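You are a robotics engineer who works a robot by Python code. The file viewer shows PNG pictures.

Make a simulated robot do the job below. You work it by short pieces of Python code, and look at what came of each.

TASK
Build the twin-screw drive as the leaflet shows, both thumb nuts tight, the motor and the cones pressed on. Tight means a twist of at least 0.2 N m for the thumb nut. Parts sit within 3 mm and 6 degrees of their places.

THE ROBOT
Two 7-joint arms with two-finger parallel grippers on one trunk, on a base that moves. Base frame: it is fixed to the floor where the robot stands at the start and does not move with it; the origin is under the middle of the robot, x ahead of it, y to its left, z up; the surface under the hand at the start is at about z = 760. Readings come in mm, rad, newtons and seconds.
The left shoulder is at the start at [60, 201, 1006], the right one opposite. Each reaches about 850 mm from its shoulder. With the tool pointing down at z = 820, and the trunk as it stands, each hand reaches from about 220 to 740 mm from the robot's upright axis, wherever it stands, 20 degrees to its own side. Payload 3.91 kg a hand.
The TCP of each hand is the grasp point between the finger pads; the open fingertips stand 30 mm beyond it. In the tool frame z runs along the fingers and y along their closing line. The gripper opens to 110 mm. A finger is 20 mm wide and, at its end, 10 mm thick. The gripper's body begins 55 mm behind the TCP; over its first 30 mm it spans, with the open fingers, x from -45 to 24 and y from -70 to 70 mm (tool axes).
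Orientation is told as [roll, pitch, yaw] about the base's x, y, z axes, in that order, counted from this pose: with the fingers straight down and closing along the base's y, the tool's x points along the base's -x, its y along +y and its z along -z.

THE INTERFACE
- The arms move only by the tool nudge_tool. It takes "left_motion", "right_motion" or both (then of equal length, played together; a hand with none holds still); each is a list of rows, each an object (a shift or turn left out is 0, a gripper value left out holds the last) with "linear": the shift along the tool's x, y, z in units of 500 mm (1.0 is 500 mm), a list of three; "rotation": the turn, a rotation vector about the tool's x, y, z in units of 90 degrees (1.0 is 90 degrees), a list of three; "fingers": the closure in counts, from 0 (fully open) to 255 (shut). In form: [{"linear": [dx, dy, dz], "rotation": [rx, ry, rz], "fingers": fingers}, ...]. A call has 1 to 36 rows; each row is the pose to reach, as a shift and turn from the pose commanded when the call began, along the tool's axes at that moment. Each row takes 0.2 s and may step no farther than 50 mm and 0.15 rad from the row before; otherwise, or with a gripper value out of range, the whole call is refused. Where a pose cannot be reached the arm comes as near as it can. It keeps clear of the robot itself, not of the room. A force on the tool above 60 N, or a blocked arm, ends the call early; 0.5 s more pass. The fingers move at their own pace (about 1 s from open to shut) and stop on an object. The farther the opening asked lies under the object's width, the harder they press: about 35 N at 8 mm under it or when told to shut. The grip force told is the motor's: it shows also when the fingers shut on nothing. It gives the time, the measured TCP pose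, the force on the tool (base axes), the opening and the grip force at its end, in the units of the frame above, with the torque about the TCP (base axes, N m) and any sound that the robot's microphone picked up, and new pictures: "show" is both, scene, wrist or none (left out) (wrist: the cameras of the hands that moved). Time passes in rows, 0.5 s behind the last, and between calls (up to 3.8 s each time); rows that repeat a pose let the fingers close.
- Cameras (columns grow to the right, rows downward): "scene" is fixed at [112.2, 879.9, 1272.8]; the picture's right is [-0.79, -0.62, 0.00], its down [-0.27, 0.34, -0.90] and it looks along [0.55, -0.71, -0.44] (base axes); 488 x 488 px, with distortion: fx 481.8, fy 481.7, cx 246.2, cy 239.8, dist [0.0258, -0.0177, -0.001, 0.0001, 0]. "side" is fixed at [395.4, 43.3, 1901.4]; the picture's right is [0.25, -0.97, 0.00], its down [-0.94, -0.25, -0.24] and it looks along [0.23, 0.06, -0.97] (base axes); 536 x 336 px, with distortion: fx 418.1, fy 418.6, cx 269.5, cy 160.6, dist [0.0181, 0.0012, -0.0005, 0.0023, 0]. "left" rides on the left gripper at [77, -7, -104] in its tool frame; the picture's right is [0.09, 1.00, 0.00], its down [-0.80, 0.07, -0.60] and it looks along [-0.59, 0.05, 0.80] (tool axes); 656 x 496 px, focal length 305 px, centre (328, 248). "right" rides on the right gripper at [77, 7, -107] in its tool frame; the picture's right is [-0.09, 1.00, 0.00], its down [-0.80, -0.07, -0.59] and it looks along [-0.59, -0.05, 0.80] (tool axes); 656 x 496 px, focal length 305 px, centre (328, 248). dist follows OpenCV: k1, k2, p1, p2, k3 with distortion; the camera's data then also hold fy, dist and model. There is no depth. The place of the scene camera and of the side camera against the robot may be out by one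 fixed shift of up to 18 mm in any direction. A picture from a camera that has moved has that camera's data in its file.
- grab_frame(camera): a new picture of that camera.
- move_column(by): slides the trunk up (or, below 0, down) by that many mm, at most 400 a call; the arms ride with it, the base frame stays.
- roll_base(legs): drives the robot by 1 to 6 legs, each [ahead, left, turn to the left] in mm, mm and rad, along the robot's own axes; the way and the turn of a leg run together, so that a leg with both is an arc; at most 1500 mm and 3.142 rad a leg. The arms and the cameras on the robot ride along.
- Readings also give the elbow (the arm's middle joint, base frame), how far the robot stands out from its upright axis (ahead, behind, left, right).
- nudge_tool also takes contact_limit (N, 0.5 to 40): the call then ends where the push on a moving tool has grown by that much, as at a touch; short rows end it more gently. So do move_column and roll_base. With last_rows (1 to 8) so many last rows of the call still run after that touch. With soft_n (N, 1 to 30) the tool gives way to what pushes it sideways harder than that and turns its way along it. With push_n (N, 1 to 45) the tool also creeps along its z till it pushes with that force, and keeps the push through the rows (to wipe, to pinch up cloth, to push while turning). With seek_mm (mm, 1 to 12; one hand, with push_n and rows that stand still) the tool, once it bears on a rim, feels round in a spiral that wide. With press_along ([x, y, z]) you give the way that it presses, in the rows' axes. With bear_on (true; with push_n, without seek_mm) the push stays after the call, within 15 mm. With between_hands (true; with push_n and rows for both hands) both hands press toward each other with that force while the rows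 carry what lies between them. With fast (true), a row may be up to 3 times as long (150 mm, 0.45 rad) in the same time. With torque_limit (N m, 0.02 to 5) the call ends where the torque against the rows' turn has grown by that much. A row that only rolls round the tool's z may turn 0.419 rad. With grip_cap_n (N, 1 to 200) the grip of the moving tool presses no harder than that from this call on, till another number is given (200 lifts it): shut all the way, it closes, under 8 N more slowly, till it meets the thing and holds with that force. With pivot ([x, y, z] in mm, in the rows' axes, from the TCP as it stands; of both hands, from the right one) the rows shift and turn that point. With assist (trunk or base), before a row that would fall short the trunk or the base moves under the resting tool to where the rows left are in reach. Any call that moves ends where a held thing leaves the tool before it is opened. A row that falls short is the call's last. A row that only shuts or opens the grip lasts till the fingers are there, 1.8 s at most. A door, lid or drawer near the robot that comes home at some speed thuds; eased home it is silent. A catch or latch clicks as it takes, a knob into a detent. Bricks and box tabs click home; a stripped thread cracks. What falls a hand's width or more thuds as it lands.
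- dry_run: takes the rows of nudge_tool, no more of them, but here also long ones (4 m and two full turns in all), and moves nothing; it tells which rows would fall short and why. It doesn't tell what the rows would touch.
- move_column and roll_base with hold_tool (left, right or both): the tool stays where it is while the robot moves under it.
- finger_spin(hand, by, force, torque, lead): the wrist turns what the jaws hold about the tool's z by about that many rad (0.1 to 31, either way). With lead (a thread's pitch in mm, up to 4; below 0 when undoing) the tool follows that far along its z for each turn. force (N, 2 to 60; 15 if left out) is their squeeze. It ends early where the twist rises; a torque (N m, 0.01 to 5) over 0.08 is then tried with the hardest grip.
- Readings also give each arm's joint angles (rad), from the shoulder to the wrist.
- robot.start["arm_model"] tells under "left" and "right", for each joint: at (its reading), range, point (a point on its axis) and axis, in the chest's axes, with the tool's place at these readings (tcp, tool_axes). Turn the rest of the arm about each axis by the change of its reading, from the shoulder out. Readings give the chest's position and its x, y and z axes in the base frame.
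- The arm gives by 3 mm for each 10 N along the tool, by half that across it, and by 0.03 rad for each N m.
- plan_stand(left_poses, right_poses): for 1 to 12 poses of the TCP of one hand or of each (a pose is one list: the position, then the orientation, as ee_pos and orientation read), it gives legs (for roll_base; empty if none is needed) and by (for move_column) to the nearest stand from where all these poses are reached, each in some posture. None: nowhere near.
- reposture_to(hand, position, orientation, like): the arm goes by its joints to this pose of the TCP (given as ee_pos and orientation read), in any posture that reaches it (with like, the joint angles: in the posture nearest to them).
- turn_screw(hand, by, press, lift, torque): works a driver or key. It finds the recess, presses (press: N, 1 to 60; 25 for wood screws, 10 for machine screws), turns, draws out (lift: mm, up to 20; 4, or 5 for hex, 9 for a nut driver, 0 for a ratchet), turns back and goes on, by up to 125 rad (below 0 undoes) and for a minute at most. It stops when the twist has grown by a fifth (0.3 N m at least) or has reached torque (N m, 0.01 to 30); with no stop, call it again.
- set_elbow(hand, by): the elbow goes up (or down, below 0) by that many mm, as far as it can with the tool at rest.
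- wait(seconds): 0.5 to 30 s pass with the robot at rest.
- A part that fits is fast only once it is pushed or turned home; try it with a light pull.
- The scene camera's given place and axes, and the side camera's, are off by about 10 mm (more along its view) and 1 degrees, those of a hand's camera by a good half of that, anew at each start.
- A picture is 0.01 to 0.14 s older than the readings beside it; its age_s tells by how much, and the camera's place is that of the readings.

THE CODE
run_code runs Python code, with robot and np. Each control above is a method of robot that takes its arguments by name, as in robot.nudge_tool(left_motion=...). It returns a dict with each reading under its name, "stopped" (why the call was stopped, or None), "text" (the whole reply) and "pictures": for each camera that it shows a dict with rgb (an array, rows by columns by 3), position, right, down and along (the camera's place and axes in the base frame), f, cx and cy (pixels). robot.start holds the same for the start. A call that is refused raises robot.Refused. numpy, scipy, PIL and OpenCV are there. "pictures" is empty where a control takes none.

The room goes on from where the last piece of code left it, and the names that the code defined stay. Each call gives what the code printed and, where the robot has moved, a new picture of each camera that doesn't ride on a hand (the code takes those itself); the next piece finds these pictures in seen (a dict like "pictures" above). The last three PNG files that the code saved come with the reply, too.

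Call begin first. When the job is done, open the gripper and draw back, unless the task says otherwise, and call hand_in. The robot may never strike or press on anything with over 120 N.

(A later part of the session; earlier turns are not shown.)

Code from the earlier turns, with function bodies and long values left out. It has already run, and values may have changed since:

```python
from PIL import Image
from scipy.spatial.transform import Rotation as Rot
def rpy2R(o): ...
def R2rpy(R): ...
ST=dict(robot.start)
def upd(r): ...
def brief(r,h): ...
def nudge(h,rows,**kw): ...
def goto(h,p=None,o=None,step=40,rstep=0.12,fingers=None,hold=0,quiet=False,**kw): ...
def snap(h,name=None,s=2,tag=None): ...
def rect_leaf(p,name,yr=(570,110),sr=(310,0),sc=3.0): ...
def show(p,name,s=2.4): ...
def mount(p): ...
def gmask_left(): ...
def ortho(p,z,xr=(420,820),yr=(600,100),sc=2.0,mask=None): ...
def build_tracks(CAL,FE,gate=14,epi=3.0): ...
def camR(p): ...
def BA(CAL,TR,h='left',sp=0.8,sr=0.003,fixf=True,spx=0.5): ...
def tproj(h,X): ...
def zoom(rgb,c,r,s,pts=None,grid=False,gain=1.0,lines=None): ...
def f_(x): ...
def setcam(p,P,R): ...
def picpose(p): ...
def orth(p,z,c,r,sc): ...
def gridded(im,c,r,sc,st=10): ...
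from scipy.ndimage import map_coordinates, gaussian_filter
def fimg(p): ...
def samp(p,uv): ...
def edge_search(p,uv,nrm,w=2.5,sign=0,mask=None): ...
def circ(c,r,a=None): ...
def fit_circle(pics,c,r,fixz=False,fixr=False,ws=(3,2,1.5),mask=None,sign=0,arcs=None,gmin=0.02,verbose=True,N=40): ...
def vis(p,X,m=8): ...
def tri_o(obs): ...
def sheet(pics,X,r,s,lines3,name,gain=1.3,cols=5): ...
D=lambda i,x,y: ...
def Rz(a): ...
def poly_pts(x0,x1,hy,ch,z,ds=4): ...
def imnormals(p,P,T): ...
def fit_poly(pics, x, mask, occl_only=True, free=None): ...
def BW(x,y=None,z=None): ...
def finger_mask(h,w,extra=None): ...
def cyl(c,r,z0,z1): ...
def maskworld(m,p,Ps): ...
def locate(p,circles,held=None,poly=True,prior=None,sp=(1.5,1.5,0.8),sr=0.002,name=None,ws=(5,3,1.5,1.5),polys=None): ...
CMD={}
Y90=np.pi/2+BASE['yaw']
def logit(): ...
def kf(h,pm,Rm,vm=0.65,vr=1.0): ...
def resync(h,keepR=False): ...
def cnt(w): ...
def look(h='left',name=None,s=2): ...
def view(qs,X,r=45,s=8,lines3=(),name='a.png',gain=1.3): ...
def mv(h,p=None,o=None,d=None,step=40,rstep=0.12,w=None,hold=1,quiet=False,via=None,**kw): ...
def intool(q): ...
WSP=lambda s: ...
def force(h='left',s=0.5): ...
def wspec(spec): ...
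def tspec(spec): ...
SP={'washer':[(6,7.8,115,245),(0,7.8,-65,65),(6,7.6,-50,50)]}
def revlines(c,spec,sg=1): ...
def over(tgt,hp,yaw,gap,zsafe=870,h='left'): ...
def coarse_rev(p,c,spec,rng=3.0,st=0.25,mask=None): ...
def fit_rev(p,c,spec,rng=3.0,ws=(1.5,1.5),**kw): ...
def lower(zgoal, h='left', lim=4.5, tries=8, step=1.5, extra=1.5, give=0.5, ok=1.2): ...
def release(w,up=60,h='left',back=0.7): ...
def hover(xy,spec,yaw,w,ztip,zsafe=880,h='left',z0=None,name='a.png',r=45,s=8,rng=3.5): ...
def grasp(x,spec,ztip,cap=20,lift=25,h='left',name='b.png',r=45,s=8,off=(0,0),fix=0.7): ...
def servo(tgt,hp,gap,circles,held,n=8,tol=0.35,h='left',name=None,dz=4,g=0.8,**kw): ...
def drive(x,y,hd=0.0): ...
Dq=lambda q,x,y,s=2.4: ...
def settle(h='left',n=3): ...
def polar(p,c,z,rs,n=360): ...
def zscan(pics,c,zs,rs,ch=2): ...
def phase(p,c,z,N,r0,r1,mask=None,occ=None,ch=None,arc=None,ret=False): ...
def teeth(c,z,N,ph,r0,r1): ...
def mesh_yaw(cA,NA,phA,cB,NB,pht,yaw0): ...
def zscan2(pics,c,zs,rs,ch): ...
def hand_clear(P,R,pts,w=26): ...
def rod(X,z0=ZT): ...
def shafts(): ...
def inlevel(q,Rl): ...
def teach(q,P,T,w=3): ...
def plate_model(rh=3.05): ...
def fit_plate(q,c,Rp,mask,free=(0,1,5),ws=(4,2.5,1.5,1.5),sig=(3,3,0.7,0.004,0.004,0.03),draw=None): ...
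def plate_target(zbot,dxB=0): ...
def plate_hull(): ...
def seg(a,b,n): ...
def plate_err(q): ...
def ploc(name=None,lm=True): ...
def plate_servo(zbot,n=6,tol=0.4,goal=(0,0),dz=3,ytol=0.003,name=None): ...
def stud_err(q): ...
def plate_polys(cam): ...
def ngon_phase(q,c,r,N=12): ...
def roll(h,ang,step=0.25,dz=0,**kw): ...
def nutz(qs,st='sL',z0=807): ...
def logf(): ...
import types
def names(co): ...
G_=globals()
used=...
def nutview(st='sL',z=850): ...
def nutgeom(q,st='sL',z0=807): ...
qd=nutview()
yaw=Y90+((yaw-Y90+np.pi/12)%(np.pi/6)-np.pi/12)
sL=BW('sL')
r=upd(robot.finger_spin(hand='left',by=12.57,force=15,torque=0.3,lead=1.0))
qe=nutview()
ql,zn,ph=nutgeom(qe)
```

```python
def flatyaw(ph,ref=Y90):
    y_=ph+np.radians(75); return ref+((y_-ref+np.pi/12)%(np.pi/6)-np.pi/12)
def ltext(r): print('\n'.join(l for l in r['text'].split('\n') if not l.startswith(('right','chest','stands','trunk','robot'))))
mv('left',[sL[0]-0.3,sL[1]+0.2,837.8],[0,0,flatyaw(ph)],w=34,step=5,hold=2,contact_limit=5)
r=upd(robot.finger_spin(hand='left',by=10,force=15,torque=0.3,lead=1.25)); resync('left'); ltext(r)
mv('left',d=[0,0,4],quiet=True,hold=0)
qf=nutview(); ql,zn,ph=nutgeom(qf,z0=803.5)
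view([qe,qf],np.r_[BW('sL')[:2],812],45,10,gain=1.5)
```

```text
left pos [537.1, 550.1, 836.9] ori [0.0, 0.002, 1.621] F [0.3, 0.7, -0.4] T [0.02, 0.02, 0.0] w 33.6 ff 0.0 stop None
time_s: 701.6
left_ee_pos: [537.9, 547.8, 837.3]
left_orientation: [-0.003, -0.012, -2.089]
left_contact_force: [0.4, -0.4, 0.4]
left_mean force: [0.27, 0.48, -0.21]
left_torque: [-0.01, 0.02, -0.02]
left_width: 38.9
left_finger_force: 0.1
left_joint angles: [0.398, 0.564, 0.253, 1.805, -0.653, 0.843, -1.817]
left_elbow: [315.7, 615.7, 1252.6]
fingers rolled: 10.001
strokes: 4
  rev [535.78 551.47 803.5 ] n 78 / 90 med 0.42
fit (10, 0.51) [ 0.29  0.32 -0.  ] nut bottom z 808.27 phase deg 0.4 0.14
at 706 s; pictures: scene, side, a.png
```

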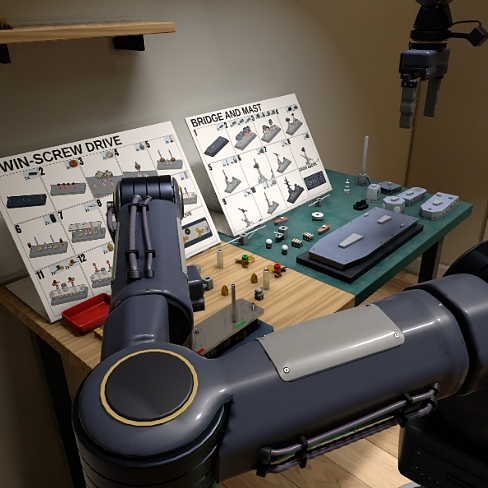

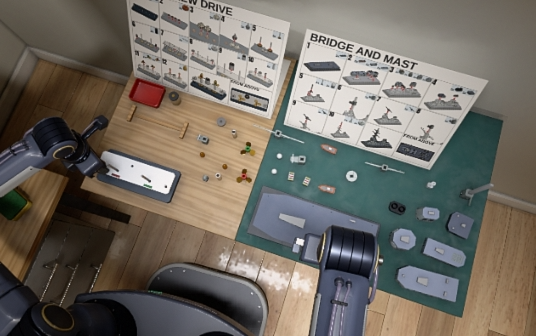

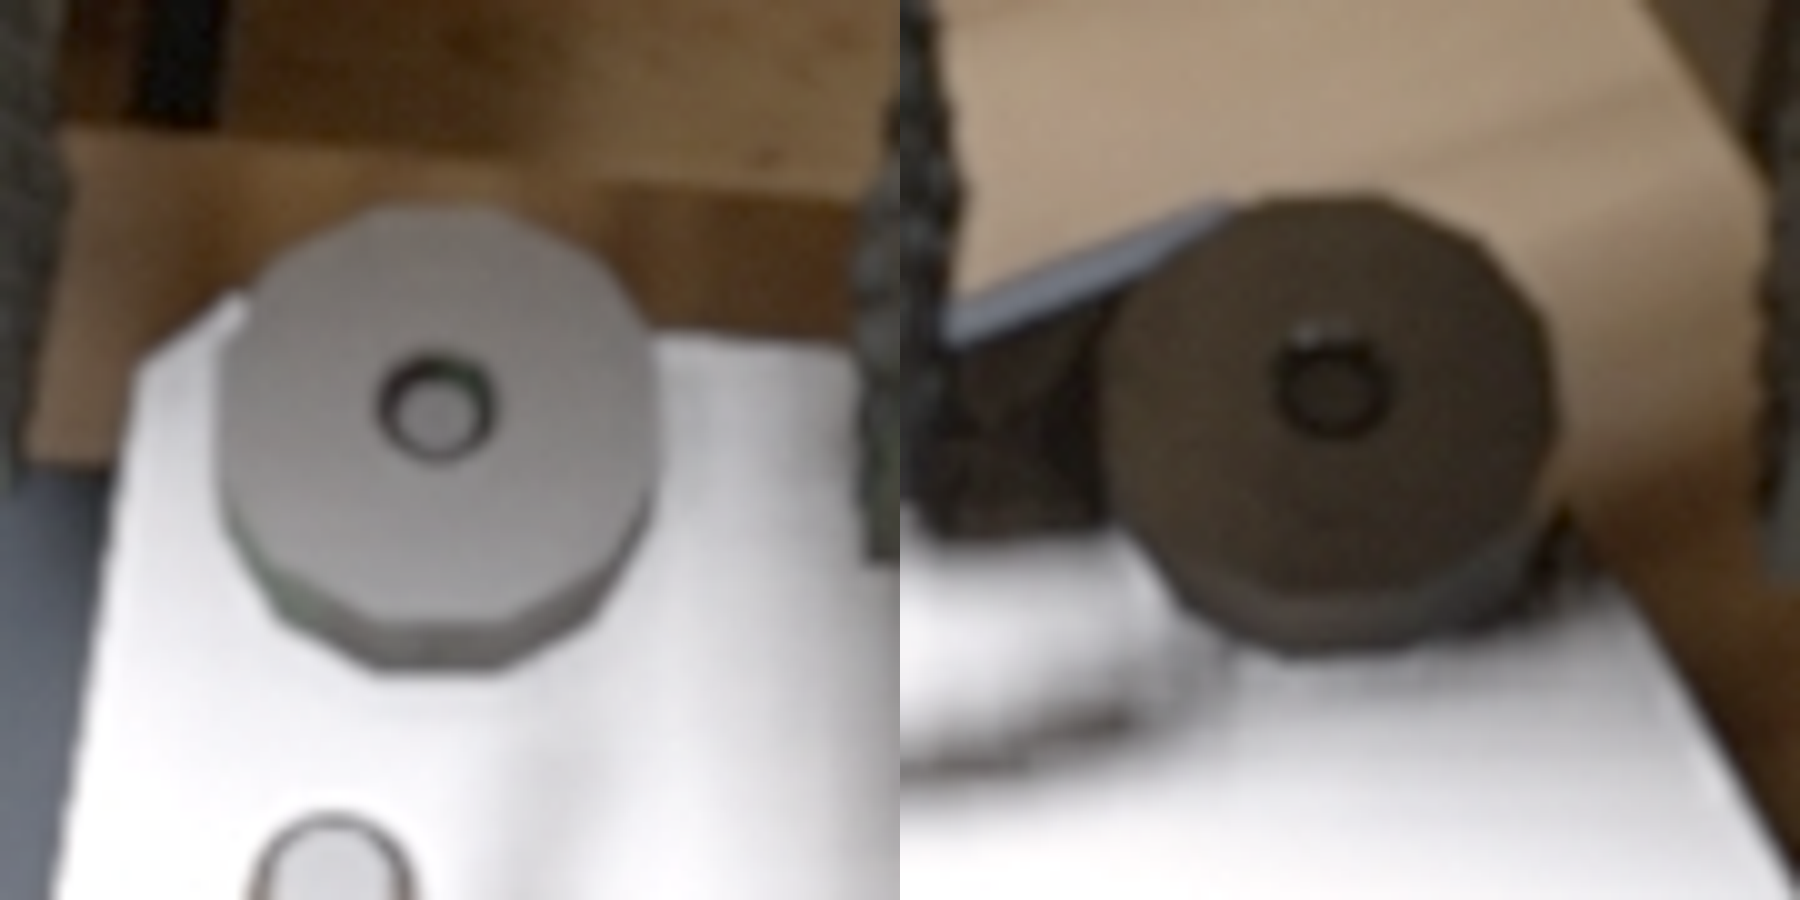

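```python
ltext(ST); print(R2rpy(CMD['left'][1]),CMD['left'][0])
```

```text
time_s: 706.0
left_ee_pos: [536.6, 551.3, 845.3]
left_orientation: [-0.001, -0.005, 2.562]
left_contact_force: [-0.1, -0.1, 0.3]
left_torque: [0.01, 0.02, -0.02]
left_width: 43.8
left_finger_force: 0.0
left_joint angles: [1.072, 1.248, 1.539, 1.81, -1.529, 1.7, -3.007]
left_elbow: [300.6, 751.2, 1011.2]
left hand out of reach, approached as far as the arm can: row 15 (row 15: joint 7 at its end (1 is at the shoulder); short by 1.0 mm and 0.122 rad)
left joints allow a turn about the tool's z of: [0.0, -6.109]
[-5.07658917e-04 -2.25611569e-03  2.20006206e+00] [537.38731199 550.29483262 848.26204662]
at 706 s; pictures: none, as the robot has not moved
```

```python
resync('left')
mv('left',d=[0,0,80],step=20)
r=roll('left',-2.7,0.14); brief(r,'left'); print(ST['left_joint angles'],ST['left_elbow'])
r=roll('left',-2.5,0.14); brief(r,'left'); print(ST['left_joint angles'],ST['left_elbow'])
_mv0=mv
def mv(h,p=None,o=None,**kw):
    if o is not None:
        Rn=np.array(o) if np.ndim(o)==2 else rpy2R(o)
        y0=R2rpy(CMD[h][1])[2]; y1=R2rpy(Rn)[2]
        if abs(y1-y0)>2.6: _mv0(h,None,[0,0,(y0+y1)/2],quiet=True,hold=0,**({'w':kw['w']} if kw.get('w') else {}))
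    return _mv0(h,p,o,**kw)
```

```text
left pos [536.9, 548.4, 926.1] ori [0.0, -0.002, 2.559] F [-0.4, -0.2, 0.2] T [-0.01, 0.01, 0.01] w 43.8 ff 0.1 stop None
left pos [538.2, 549.8, 926.1] ori [-0.001, 0.002, -1.023] F [-0.4, 0.8, 0.1] T [-0.01, -0.01, -0.02] w 43.8 ff 0.1 stop None
[1.0, 0.785, 1.34, 1.742, -1.101, 1.477, -0.435] [277.2, 721.1, 1161.9]
left pos [538.1, 549.7, 926.3] ori [0.006, -0.001, 1.476] F [-0.6, -0.8, -0.6] T [0.04, 0.0, 0.02] w 43.8 ff 0.1 stop None
[0.81, 0.538, 0.93, 1.742, -0.834, 1.23, 1.894] [267.1, 666.1, 1241.0]
at 716 s; pictures: scene, side
```

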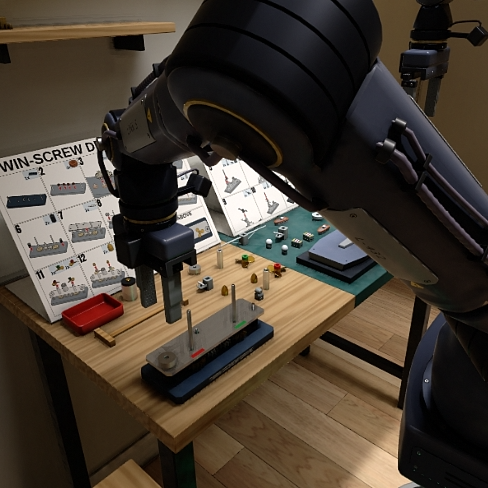

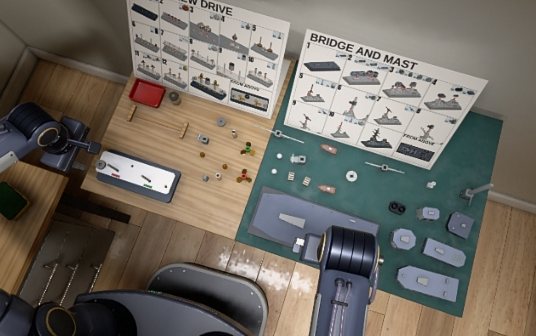

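```python
r=upd(robot.set_elbow(hand='left',by=80)); resync('left'); print(ST['left_joint angles'],ST['left_elbow'])
mv('left',[sL[0],sL[1],915],[0,0,Y90],quiet=True)
qf=nutview(); ql,zn,ph=nutgeom(qf,z0=803.5)
view([qe,qf],np.r_[BW('sL')[:2],812],45,10,gain=1.5)
```

```text
[-0.407, 0.461, -0.705, 1.742, -0.061, 0.958, 1.278] [285.1, 499.0, 1310.5]
  rev [538.21 550.78 803.5 ] n 82 / 90 med 0.34
fit (89, 0.47) [ 1.69 -0.47 -0.53] nut bottom z 805.38 phase deg -10.9 0.07
at 720 s; pictures: scene, side, a.png
```

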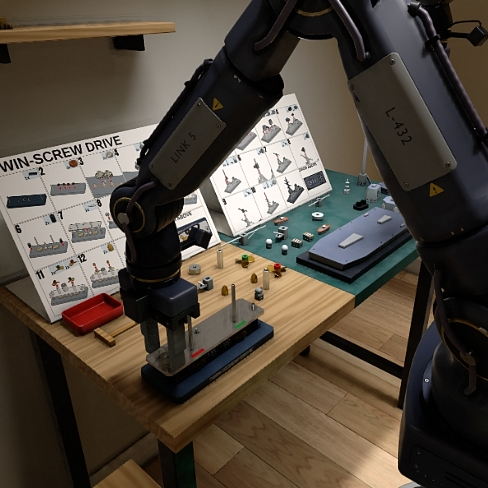

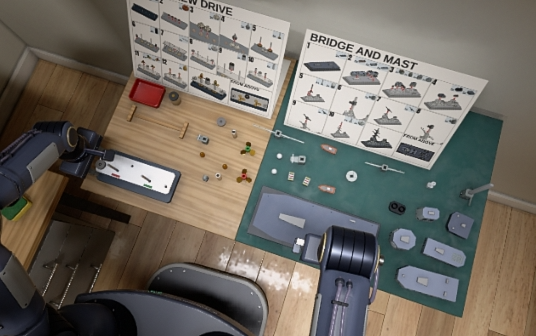

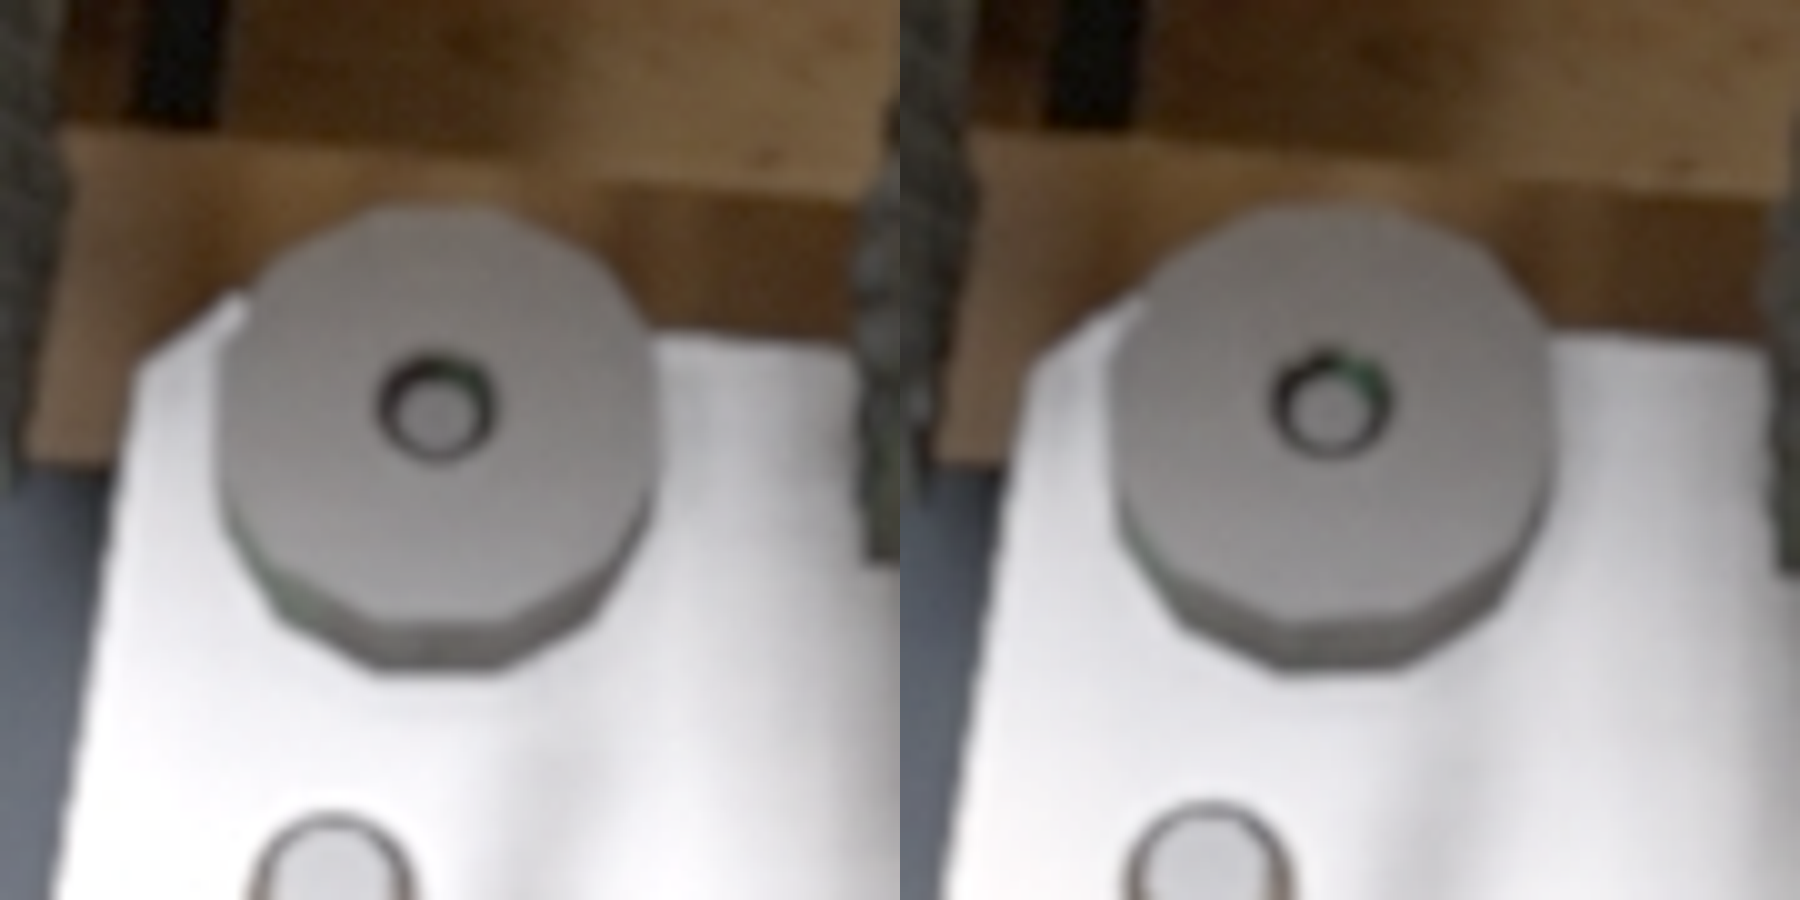

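```python
mv('left',[sL[0]-0.8,sL[1]+0.3,838],[0,0,flatyaw(np.radians(-12))],w=34,step=5,hold=2,contact_limit=5)
mv('left',w=0,hold=3,grip_cap_n=25)
logf(); g0=look('left')
mv('left',d=[0,0,1.5],step=0.5,hold=1,contact_limit=4); logf()
mv('left',d=[0,0,-3],step=0.5,hold=1,contact_limit=9); logf()
mv('left',d=[0,0,1.0],step=0.5,hold=1); logf()
g1=look('left')
Image.fromarray(np.hstack([view(intool(g),[0,0,28],50,8,name=None,gain=1.6) for g in (g0,g1)])).save('a.png')
```

```text
left pos [536.6, 550.8, 837.8] ori [-0.005, -0.003, 1.623] F [-0.2, 0.9, 0.8] T [0.01, 0.03, 0.02] w 33.8 ff 0.1 stop None
left pos [537.6, 551.0, 838.5] ori [-0.004, -0.005, 1.624] F [-1.3, 2.4, 2.8] T [0.01, -0.1, 0.04] w 24.6 ff 21.0 stop None
 pos [537.6, 551.0, 838.5] yaw 1.624 F [-2.2  2.1  1.6] T [ 0.02 -0.08  0.05] w 24.6 j7 1.325
left pos [537.6, 551.0, 838.6] ori [-0.005, -0.005, 1.624] F [0.0, 1.8, -2.3] T [0.04, -0.09, 0.07] w 24.6 ff 20.3 stop None
 pos [537.6, 551.0, 838.6] yaw 1.624 F [-0.4  3.1 -3.2] T [ 0.02 -0.07  0.06] w 24.6 j7 1.325
left pos [537.6, 550.9, 838.5] ori [-0.002, -0.004, 1.624] F [-4.2, 1.5, 3.1] T [0.03, -0.03, 0.07] w 24.6 ff 21.1 stop None
 pos [537.7, 550.9, 838.5] yaw 1.624 F [-4.5  1.6  4.2] T [-0.02 -0.01  0.06] w 24.6 j7 1.325
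left pos [537.7, 550.9, 838.5] ori [-0.002, -0.004, 1.624] F [-3.4, 1.0, 1.0] T [0.0, -0.02, 0.04] w 24.6 ff 20.7 stop None
 pos [537.7, 551.0, 838.5] yaw 1.624 F [-2.2  1.1  2. ] T [0.01 0.02 0.  ] w 24.6 j7 1.323
at 728 s; pictures: scene, side, a.png
```

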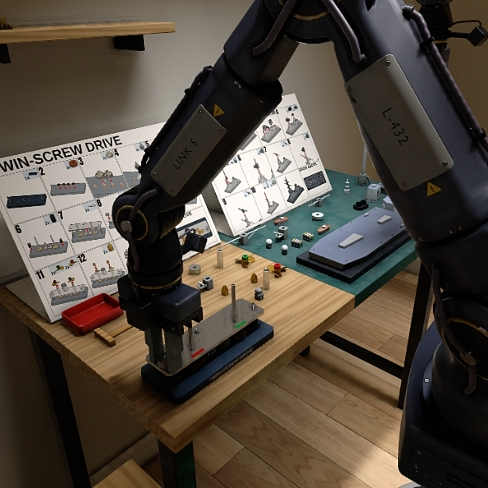

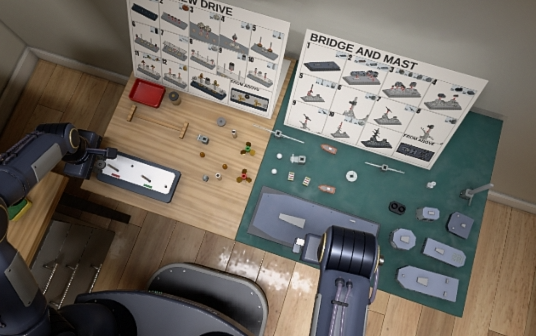

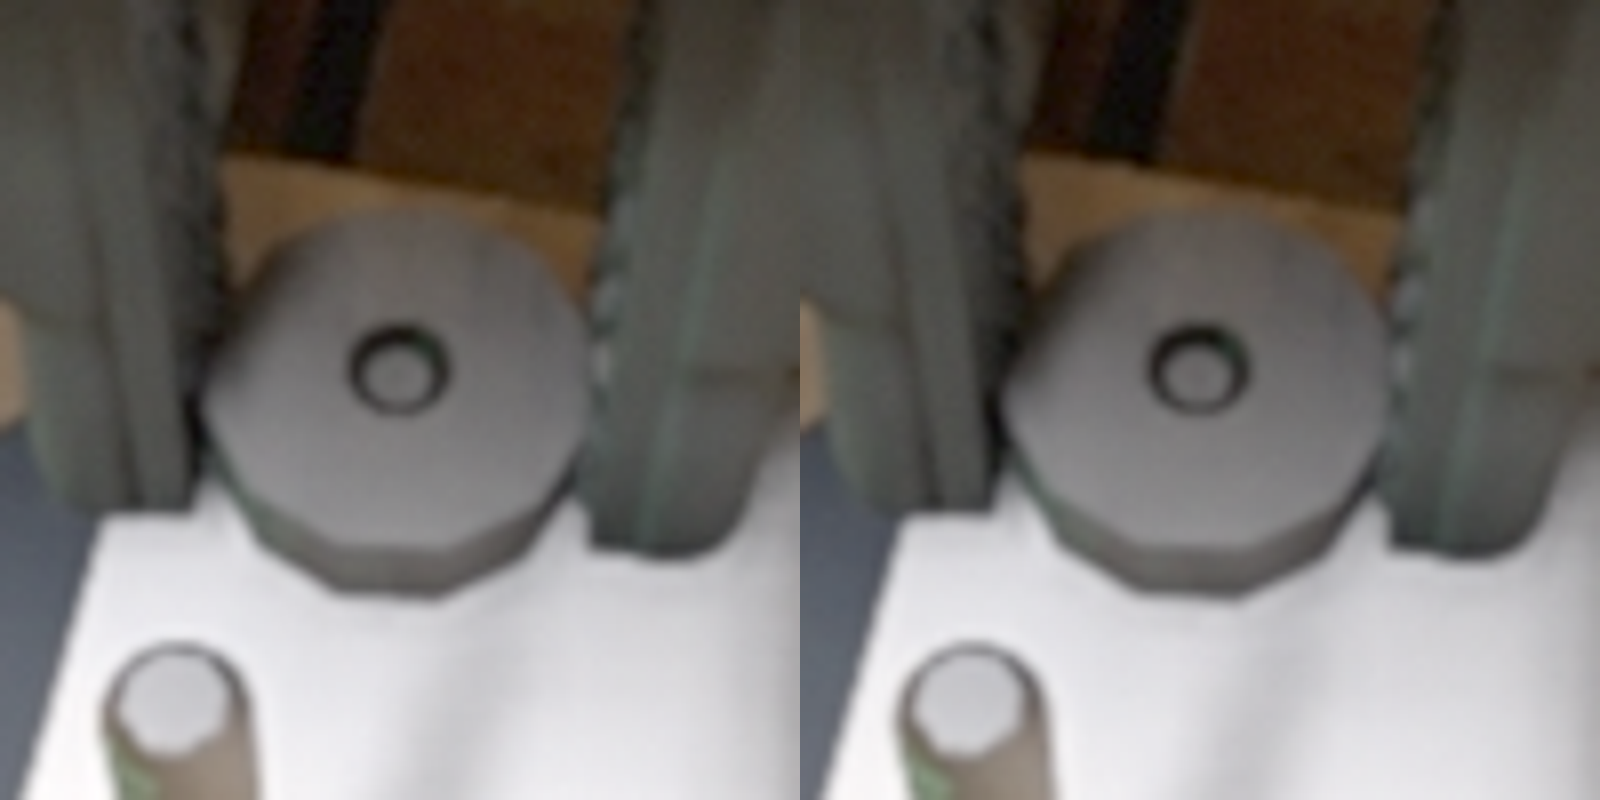

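```python
def turn(a,h='left',**kw):
    Rn=CMD[h][1]@Rot.from_rotvec([0,0,a]).as_matrix()
    return _mv0(h,None,Rn,quiet=True,hold=1,**kw)
def tq(n=2):
    FT=[force('left') for _ in range(n)]; F=np.mean([f for f,t in FT],0); T=np.mean([t for f,t in FT],0)
    print(' pos',ST['left_ee_pos'],'yaw',ST['left_orientation'][2],'F',F.round(1),'T',T.round(3),'w',ST['left_width'],'ff',ST['left_finger_force']); return F,T
mv('left',w=0,hold=1,grip_cap_n=40,quiet=True)
for i in range(8):
    turn(0.04); F,T=tq()
    if abs(T[2])>0.25: break
g2=look('left')
Image.fromarray(np.hstack([view(intool(g),[0,0,28],50,8,name=None,gain=1.6) for g in (g1,g2)])).save('a.png')
```

```text
pos [537.7, 550.9, 838.5] yaw 1.588 F [-1.7  2.4  1.3] T [ 0.035 -0.05   0.105] w 24.4 ff 34.4
 pos [537.8, 550.9, 838.5] yaw 1.545 F [-3.4  0.8  2.5] T [ 0.035 -0.055  0.085] w 24.4 ff 34.4
 pos [537.9, 550.9, 838.5] yaw 1.503 F [-3.3  1.2  1.8] T [-0.015 -0.055  0.075] w 24.4 ff 34.0
 pos [538.0, 550.9, 838.5] yaw 1.471 F [-1.1 -1.7  2. ] T [-0.03  -0.045  0.11 ] w 24.4 ff 34.1
 pos [538.1, 550.9, 838.5] yaw 1.429 F [ 3.1 -0.8  2.4] T [-0.03  0.    0.12] w 24.4 ff 34.2
 pos [538.1, 550.9, 838.5] yaw 1.388 F [ 3.  -1.2  2.4] T [-0.025 -0.025  0.125] w 24.4 ff 33.9
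 pos [537.1, 550.3, 838.3] yaw 1.342 F [ 2.8 -0.4  2.2] T [ 0.035 -0.015  0.11 ] w 24.4 ff 34.4
 pos [537.2, 550.3, 838.3] yaw 1.309 F [ 3.2 -1.2  2. ] T [ 0.015 -0.015  0.1  ] w 24.4 ff 34.4
at 741 s; pictures: scene, side, a.png
```

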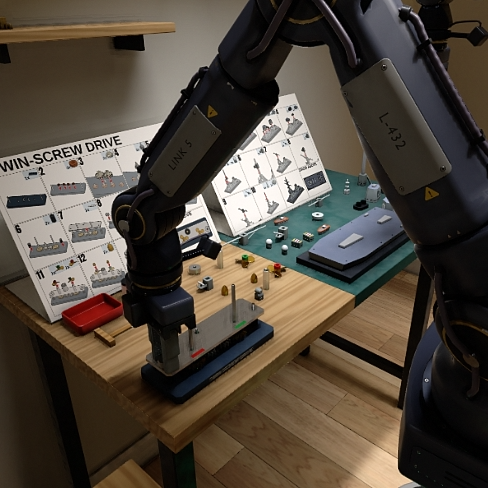

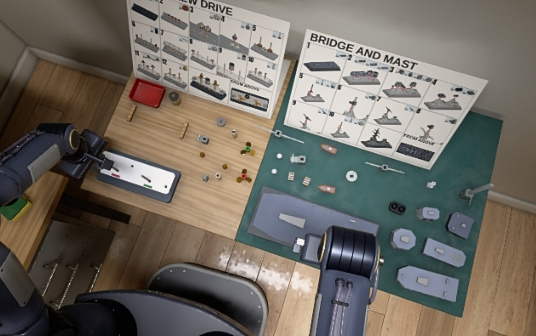

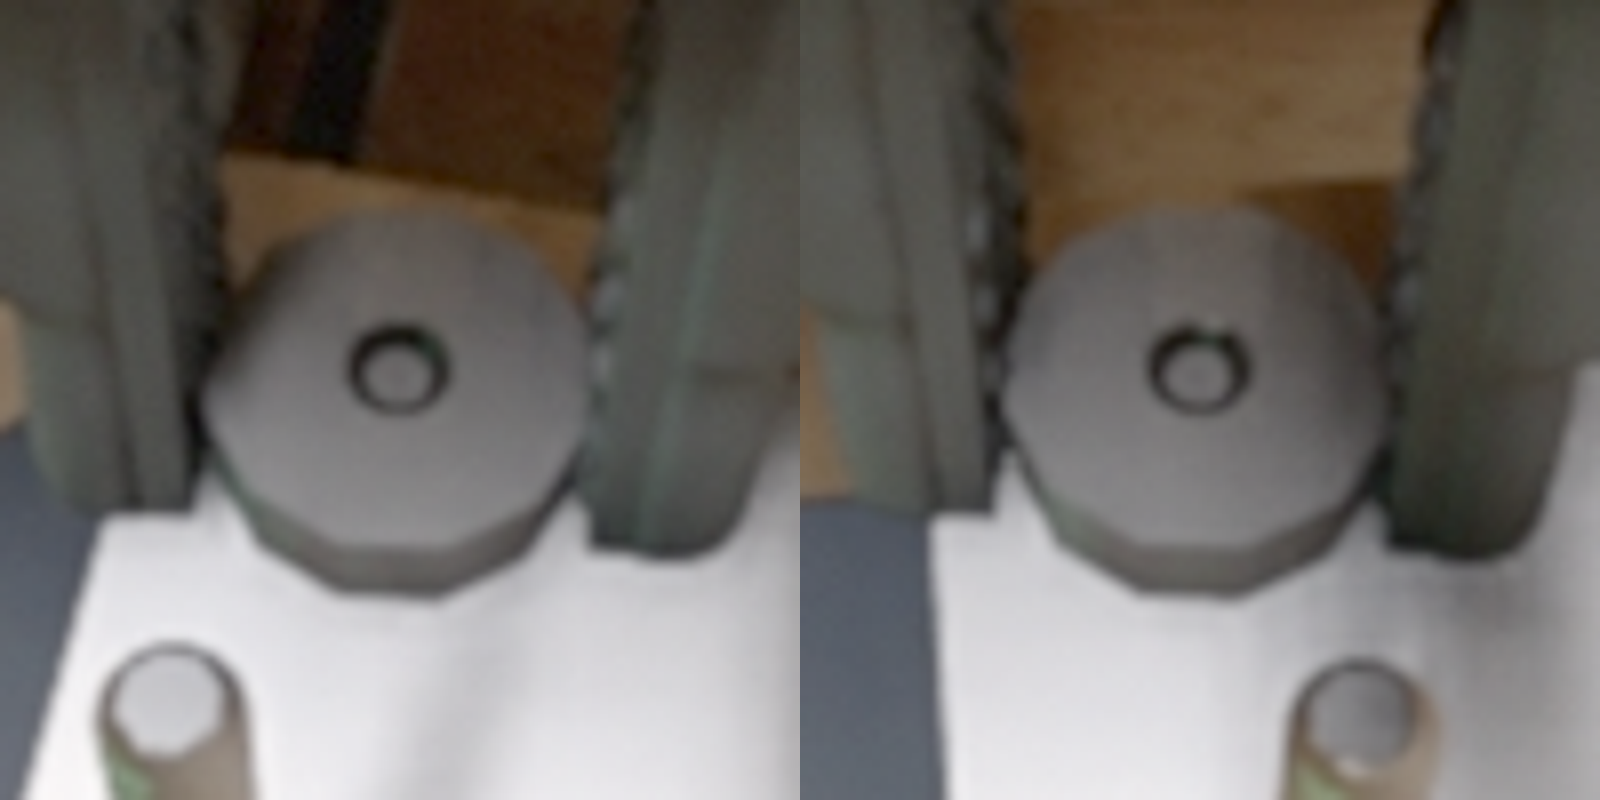

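```python
for i in range(12):
    turn(0.1); F,T=tq()
    if abs(T[2])>0.27: break
    if np.linalg.norm(F[:2])>3.5: mv('left',d=np.r_[F[:2]*0.08,0],quiet=True,hold=0)
g3=look('left')
Image.fromarray(np.hstack([view(intool(g),[0,0,28],50,8,name=None,gain=1.6) for g in (g2,g3)])).save('a.png')
```

```text
pos [537.3, 550.2, 838.3] yaw 1.206 F [ 2.8 -0.2  1.8] T [0.    0.    0.115] w 24.4 ff 34.4
 pos [537.5, 550.1, 838.3] yaw 1.109 F [2.3 0.4 1.4] T [-0.01  -0.025  0.15 ] w 24.4 ff 34.0
 pos [537.6, 550.1, 838.2] yaw 1.005 F [ 5.1 -2.4  2.1] T [-0.035 -0.055  0.12 ] w 24.4 ff 34.6
 pos [538.2, 550.6, 837.9] yaw 0.91 F [ 2.4 -0.6  4.4] T [0.   0.   0.15] w 24.4 ff 34.0
 pos [538.3, 550.3, 837.8] yaw 0.805 F [ 2.8 -1.   1.8] T [ 0.06  -0.045  0.14 ] w 24.5 ff 34.8
 pos [538.3, 550.2, 837.8] yaw 0.706 F [ 5.7 -1.2  0.9] T [ 0.02  -0.085  0.155] w 24.5 ff 34.6
 pos [538.5, 550.1, 837.8] yaw 0.602 F [ 3.  -1.6  0.5] T [-0.135 -0.13   0.16 ] w 24.5 ff 35.0
 pos [537.3, 549.1, 837.6] yaw 0.504 F [ 3.8 -3.3  1.7] T [-0.045 -0.065  0.155] w 24.6 ff 35.0
 pos [536.9, 548.6, 837.4] yaw 0.405 F [-0.2 -2.4  2. ] T [ 0.02 -0.01  0.13] w 24.7 ff 35.3
 pos [537.7, 548.8, 837.4] yaw 0.309 F [ 3.  -1.7  0. ] T [ 0.    -0.065  0.12 ] w 24.7 ff 35.1
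 pos [537.2, 548.6, 837.5] yaw 0.207 F [ 1.6 -2.2  0.5] T [-0.045 -0.04   0.035] w 24.3 ff 34.7
 pos [538.5, 548.7, 837.4] yaw 0.111 F [ 1.  -3.2  0.2] T [0.035 0.02  0.09 ] w 24.0 ff 33.7
at 760 s; pictures: scene, side, a.png
```

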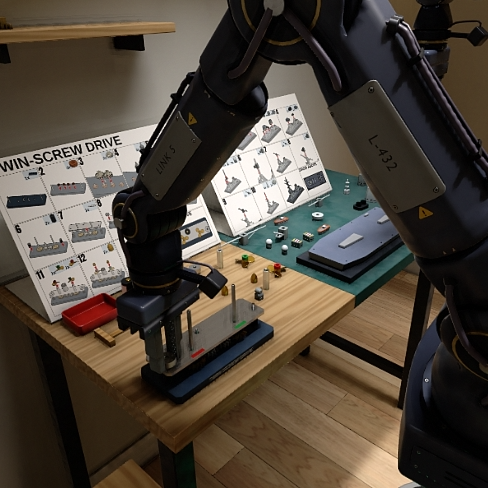

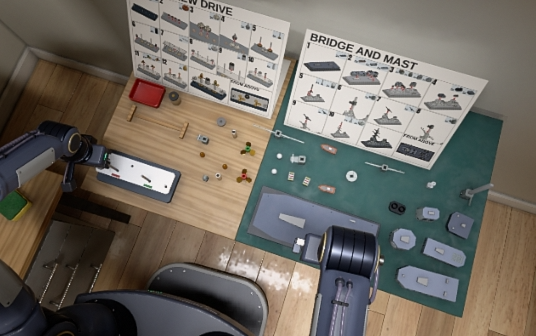

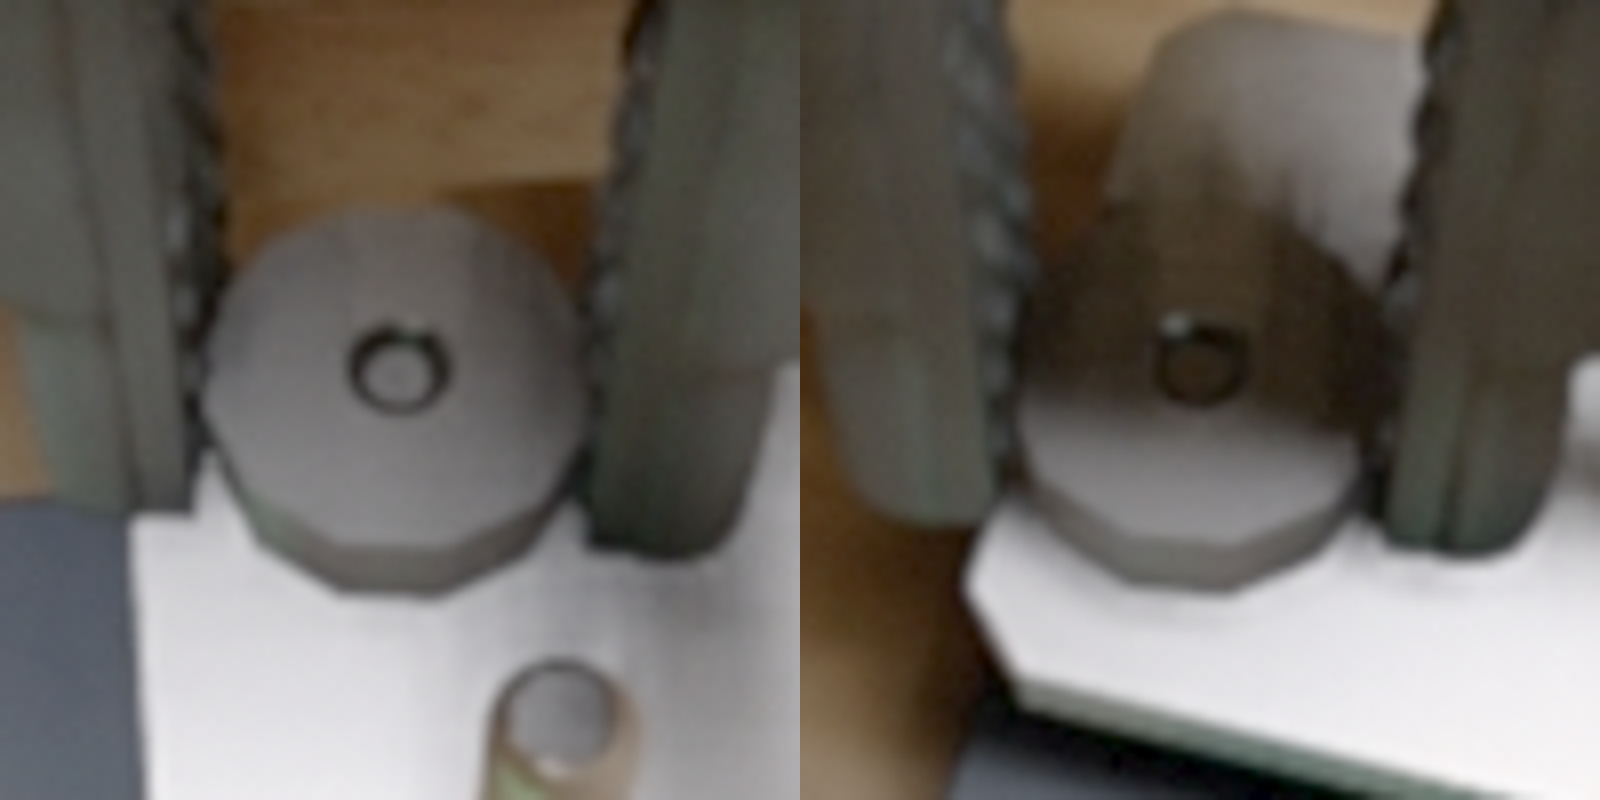

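```python
mv('left',w=0,hold=2,grip_cap_n=200,quiet=True); tq(1)
for i in range(8):
    r=turn(0.08,rstep=0.02); print('end T',r['left_torque'],end=''); F,T=tq(1)
    if abs(T[2])>0.27: break
    if np.linalg.norm(F[:2])>3: mv('left',d=np.r_[F[:2]*0.08,0],quiet=True,hold=0)
```

```text
pos [538.5, 548.7, 837.4] yaw 0.109 F [ 1.2 -3.2  0.4] T [0.03 0.   0.08] w 24.0 ff 34.4
end T [-0.06, -0.01, 0.34] pos [538.5, 548.7, 837.4] yaw 0.028 F [ 0.8 -4.7  1.2] T [-0.01 -0.01  0.14] w 24.3 ff 34.1
end T [-0.08, 0.0, 0.37] pos [538.9, 548.5, 837.4] yaw -0.05 F [ 1.6 -4.9  1.3] T [-0.05 -0.03  0.17] w 24.4 ff 34.4
end T [0.03, 0.0, 0.33] pos [538.4, 548.3, 837.3] yaw -0.129 F [ 0.2 -2.1  2.5] T [0.02 0.03 0.11] w 24.7 ff 34.7
end T [-0.11, 0.01, 0.25] pos [538.5, 548.2, 837.2] yaw -0.208 F [-0.5 -3.2  1.4] T [-0.09  0.02  0.16] w 24.6 ff 34.9
end T [0.02, -0.05, 0.24] pos [537.7, 549.1, 838.1] yaw -0.291 F [ 1.9 -0.5  2.1] T [ 0.04 -0.01  0.13] w 24.8 ff 34.6
end T [-0.02, 0.05, 0.18] pos [537.2, 549.3, 838.1] yaw -0.372 F [-1.8 -0.3  2.7] T [-0.01  0.03  0.13] w 24.9 ff 35.5
end T [0.03, 0.01, 0.05] pos [538.2, 548.7, 838.1] yaw -0.453 F [-0.1  2.2  2.2] T [0.01 0.01 0.06] w 24.8 ff 35.0
end T [-0.02, 0.03, 0.13] pos [537.9, 548.8, 838.0] yaw -0.531 F [ 0.1 -2.6 -0.3] T [-0.07  0.01  0.12] w 24.7 ff 33.8
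at 776 s; pictures: scene, side
```

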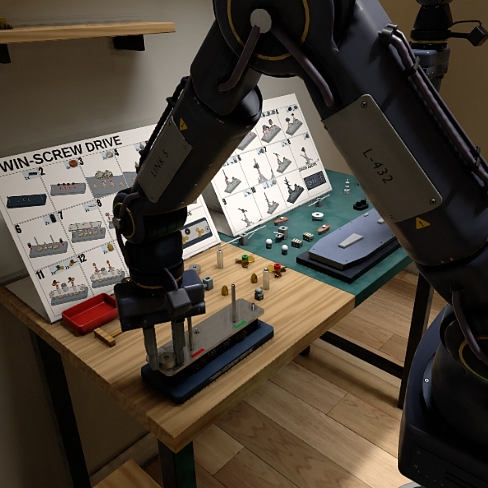

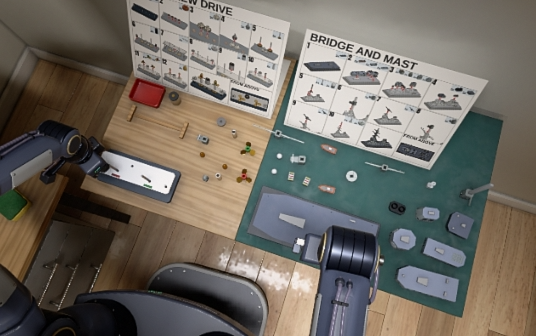

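```python
mv('left',w=38,hold=3,quiet=True)
mv('left',d=[0,0,4],quiet=True,hold=0)
qg=nutview(z=845); ql,zn,ph=nutgeom(qg,z0=803.8)
view([qf,qg],np.r_[BW('sL')[:2],812],45,10,gain=1.5)
def phase_t(q,zb,c0=(0,0)):
    qt=intool(q); xx,_=fit_rev(qt,[c0[0],c0[1],zb],tspec(SP['nut']),rng=2)
    c_=xx-[0,0,11.5]; best=[]
    fimg(qt)
    for p_ in np.radians(np.arange(0,30,0.5)):
        A=p_+np.arange(13)*np.pi/6; V=c_+12.65*np.stack([np.cos(A),np.sin(A),0*A],1)
        Ps=[];Ts=[]
        for k in range(12):
            m_=(V[k]+V[k+1])/2-c_
            if abs(m_[0])<6: continue
            for s_ in (0.15,0.32,0.5,0.68,0.85): Ps.append(V[k]*(1-s_)+V[k+1]*s_); Ts.append((V[k+1]-V[k])/np.linalg.norm(V[k+1]-V[k]))
        Ps=np.array(Ps);Ts=np.array(Ts); uv,n=imnormals(qt,Ps,Ts); e,g=edge_search(qt,uv,n,1.5)
        dd=((e-uv)*n).sum(1); w_=np.clip(g/0.05,0,1); A_=np.c_[n,np.ones(len(n))*0+np.sign(((uv-uv.mean(0))*n).sum(1))]
        co=np.linalg.lstsq(A_*w_[:,None],dd*w_,rcond=None)[0]; rs=(dd-A_@co)
        best.append((np.minimum(rs**2,0.2)*w_).sum()/w_.sum())
    best=gaussian_filter(np.array(best),2,mode='wrap'); return np.argmin(best)*0.5, best.min()**.5, best.max()**.5
for g in (g0,g1,g2,g3): print(phase_t(g,34))
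```

```text
rev [538.18 550.57 803.8 ] n 87 / 90 med 0.49
fit (79, 0.29) [ 1.57 -0.02  0.07] nut bottom z 805.24 phase deg 13.7 0.12
  rev [ 1.06 -0.05 34.  ] n 64 / 90 med 0.35
(np.float64(12.5), np.float64(0.19303984201298685), np.float64(0.3207151720293377))
  rev [ 1.07e+00 -3.00e-02  3.40e+01] n 66 / 90 med 0.26
(np.float64(13.0), np.float64(0.19310119041158477), np.float64(0.33080966524901023))
  rev [ 0.86  0.11 34.  ] n 82 / 90 med 0.47
(np.float64(12.5), np.float64(0.19603317142157545), np.float64(0.29796275066612493))
  rev [ 0.6  -0.14 34.  ] n 61 / 90 med 0.49
(np.float64(15.5), np.float64(0.2245749304319094), np.float64(0.32826146390744954))
at 782 s; pictures: scene, side, a.png
```

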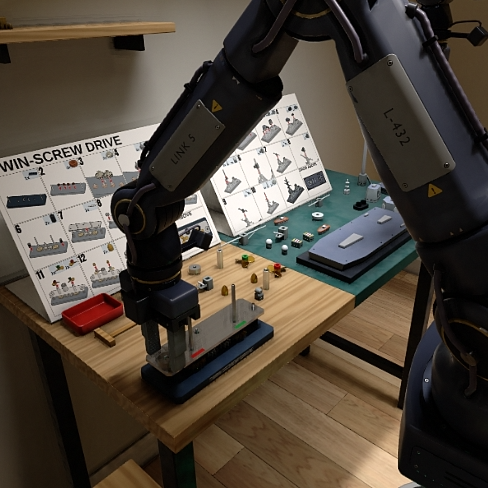

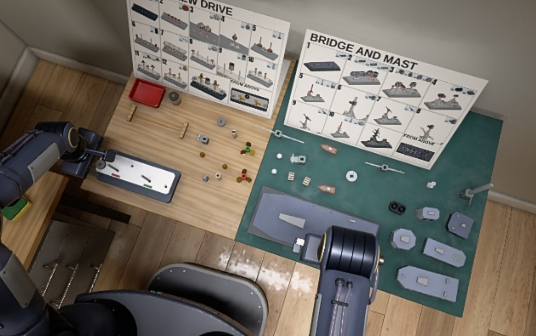

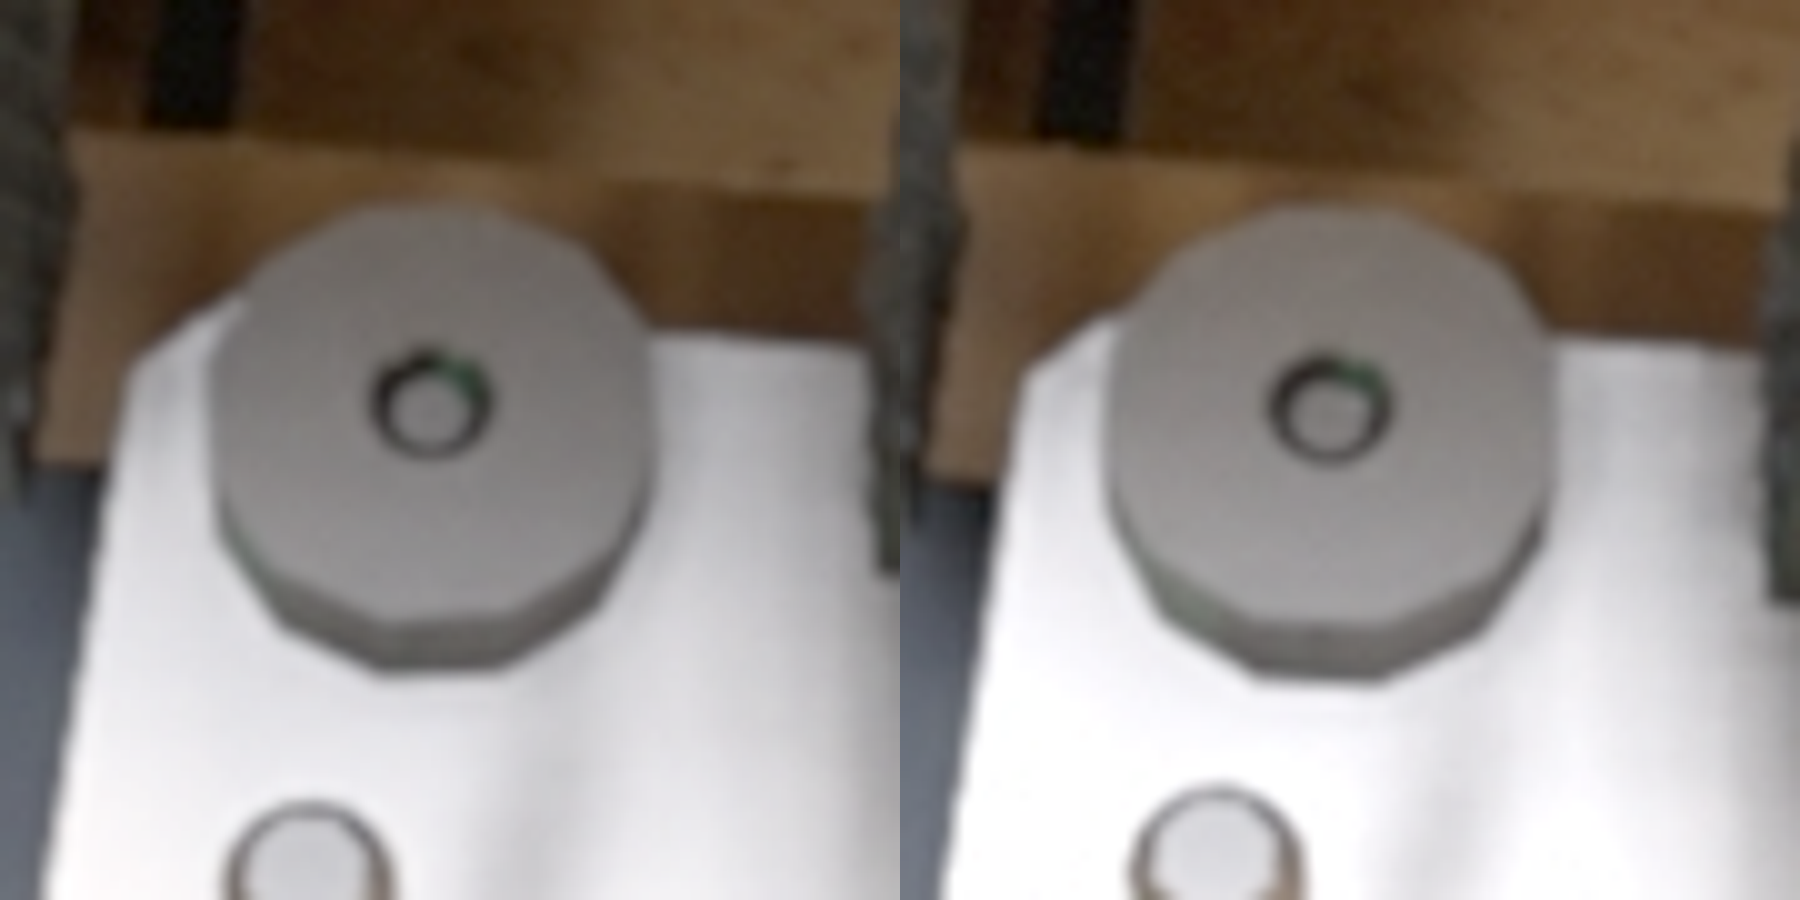

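```python
import io,contextlib
def silent(f,*a,**k):
    with contextlib.redirect_stdout(io.StringIO()): return f(*a,**k)
def sounds(r): return [l for l in r['text'].split('\n') if any(s in l.lower() for s in('sound','heard','micro','click','crack','thud'))]
yw=flatyaw(np.radians(14.0),1.62); print(yw)
mv('left',[sL[0]-0.5,sL[1]+0.5,837.0],[0,0,yw],w=34,step=5,hold=2,contact_limit=5)
mv('left',w=0,hold=3,grip_cap_n=200); F,T=tq(1)
if np.linalg.norm(F[:2])>2: mv('left',d=np.r_[F[:2]*0.12,0],quiet=True,hold=0); tq(1)
GS=[look('left')]; print(silent(phase_t,GS[-1],33))
for i in range(4):
    Rn=CMD['left'][1]@Rot.from_rotvec([0,0,0.05]).as_matrix()
    r=_mv0('left',None,Rn,quiet=True,hold=0,rstep=0.025)
    GS.append(look('left')); print('T',r['left_torque'],'w',r['left_width'],'yaw',r['left_orientation'][2],'phase',silent(phase_t,GS[-1],33)[0],sounds(r))
tq(1)
Image.fromarray(np.hstack([view(intool(g),[0,0,28],36,5,name=None,gain=1.6) for g in GS])).save('a.png')
```

```text
1.5533430342749535
left pos [535.8, 551.1, 837.4] ori [-0.002, -0.007, 1.548] F [0.0, 0.4, -0.2] T [0.03, -0.02, -0.01] w 34.4 ff 0.1 stop None
left pos [535.7, 549.1, 837.9] ori [-0.007, 0.0, 1.545] F [2.0, 0.2, 0.3] T [-0.02, -0.01, 0.01] w 24.3 ff 35.0 stop None
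 pos [535.7, 549.1, 837.9] yaw 1.545 F [ 2.  -0.7 -0.1] T [ 0.01 -0.02  0.01] w 24.3 ff 34.3
 pos [535.7, 549.1, 837.9] yaw 1.548 F [ 1.1 -0.4  0.5] T [0. 0. 0.] w 24.3 ff 34.7
(np.float64(16.5), np.float64(0.20475004600873203), np.float64(0.3221249119417382))
T [-0.03, 0.01, 0.24] w 24.4 yaw 1.515 phase 13.5 []
T [-0.03, -0.01, 0.35] w 24.4 yaw 1.468 phase 11.0 []
T [-0.01, 0.06, 0.34] w 24.4 yaw 1.413 phase 9.5 []
T [-0.03, -0.01, 0.35] w 24.6 yaw 1.364 phase 8.0 []
 pos [537.0, 550.8, 837.3] yaw 1.359 F [-1.8 -1.4  2.2] T [-0.04 -0.05  0.17] w 24.6 ff 35.5
at 789 s; pictures: scene, side, a.png
```

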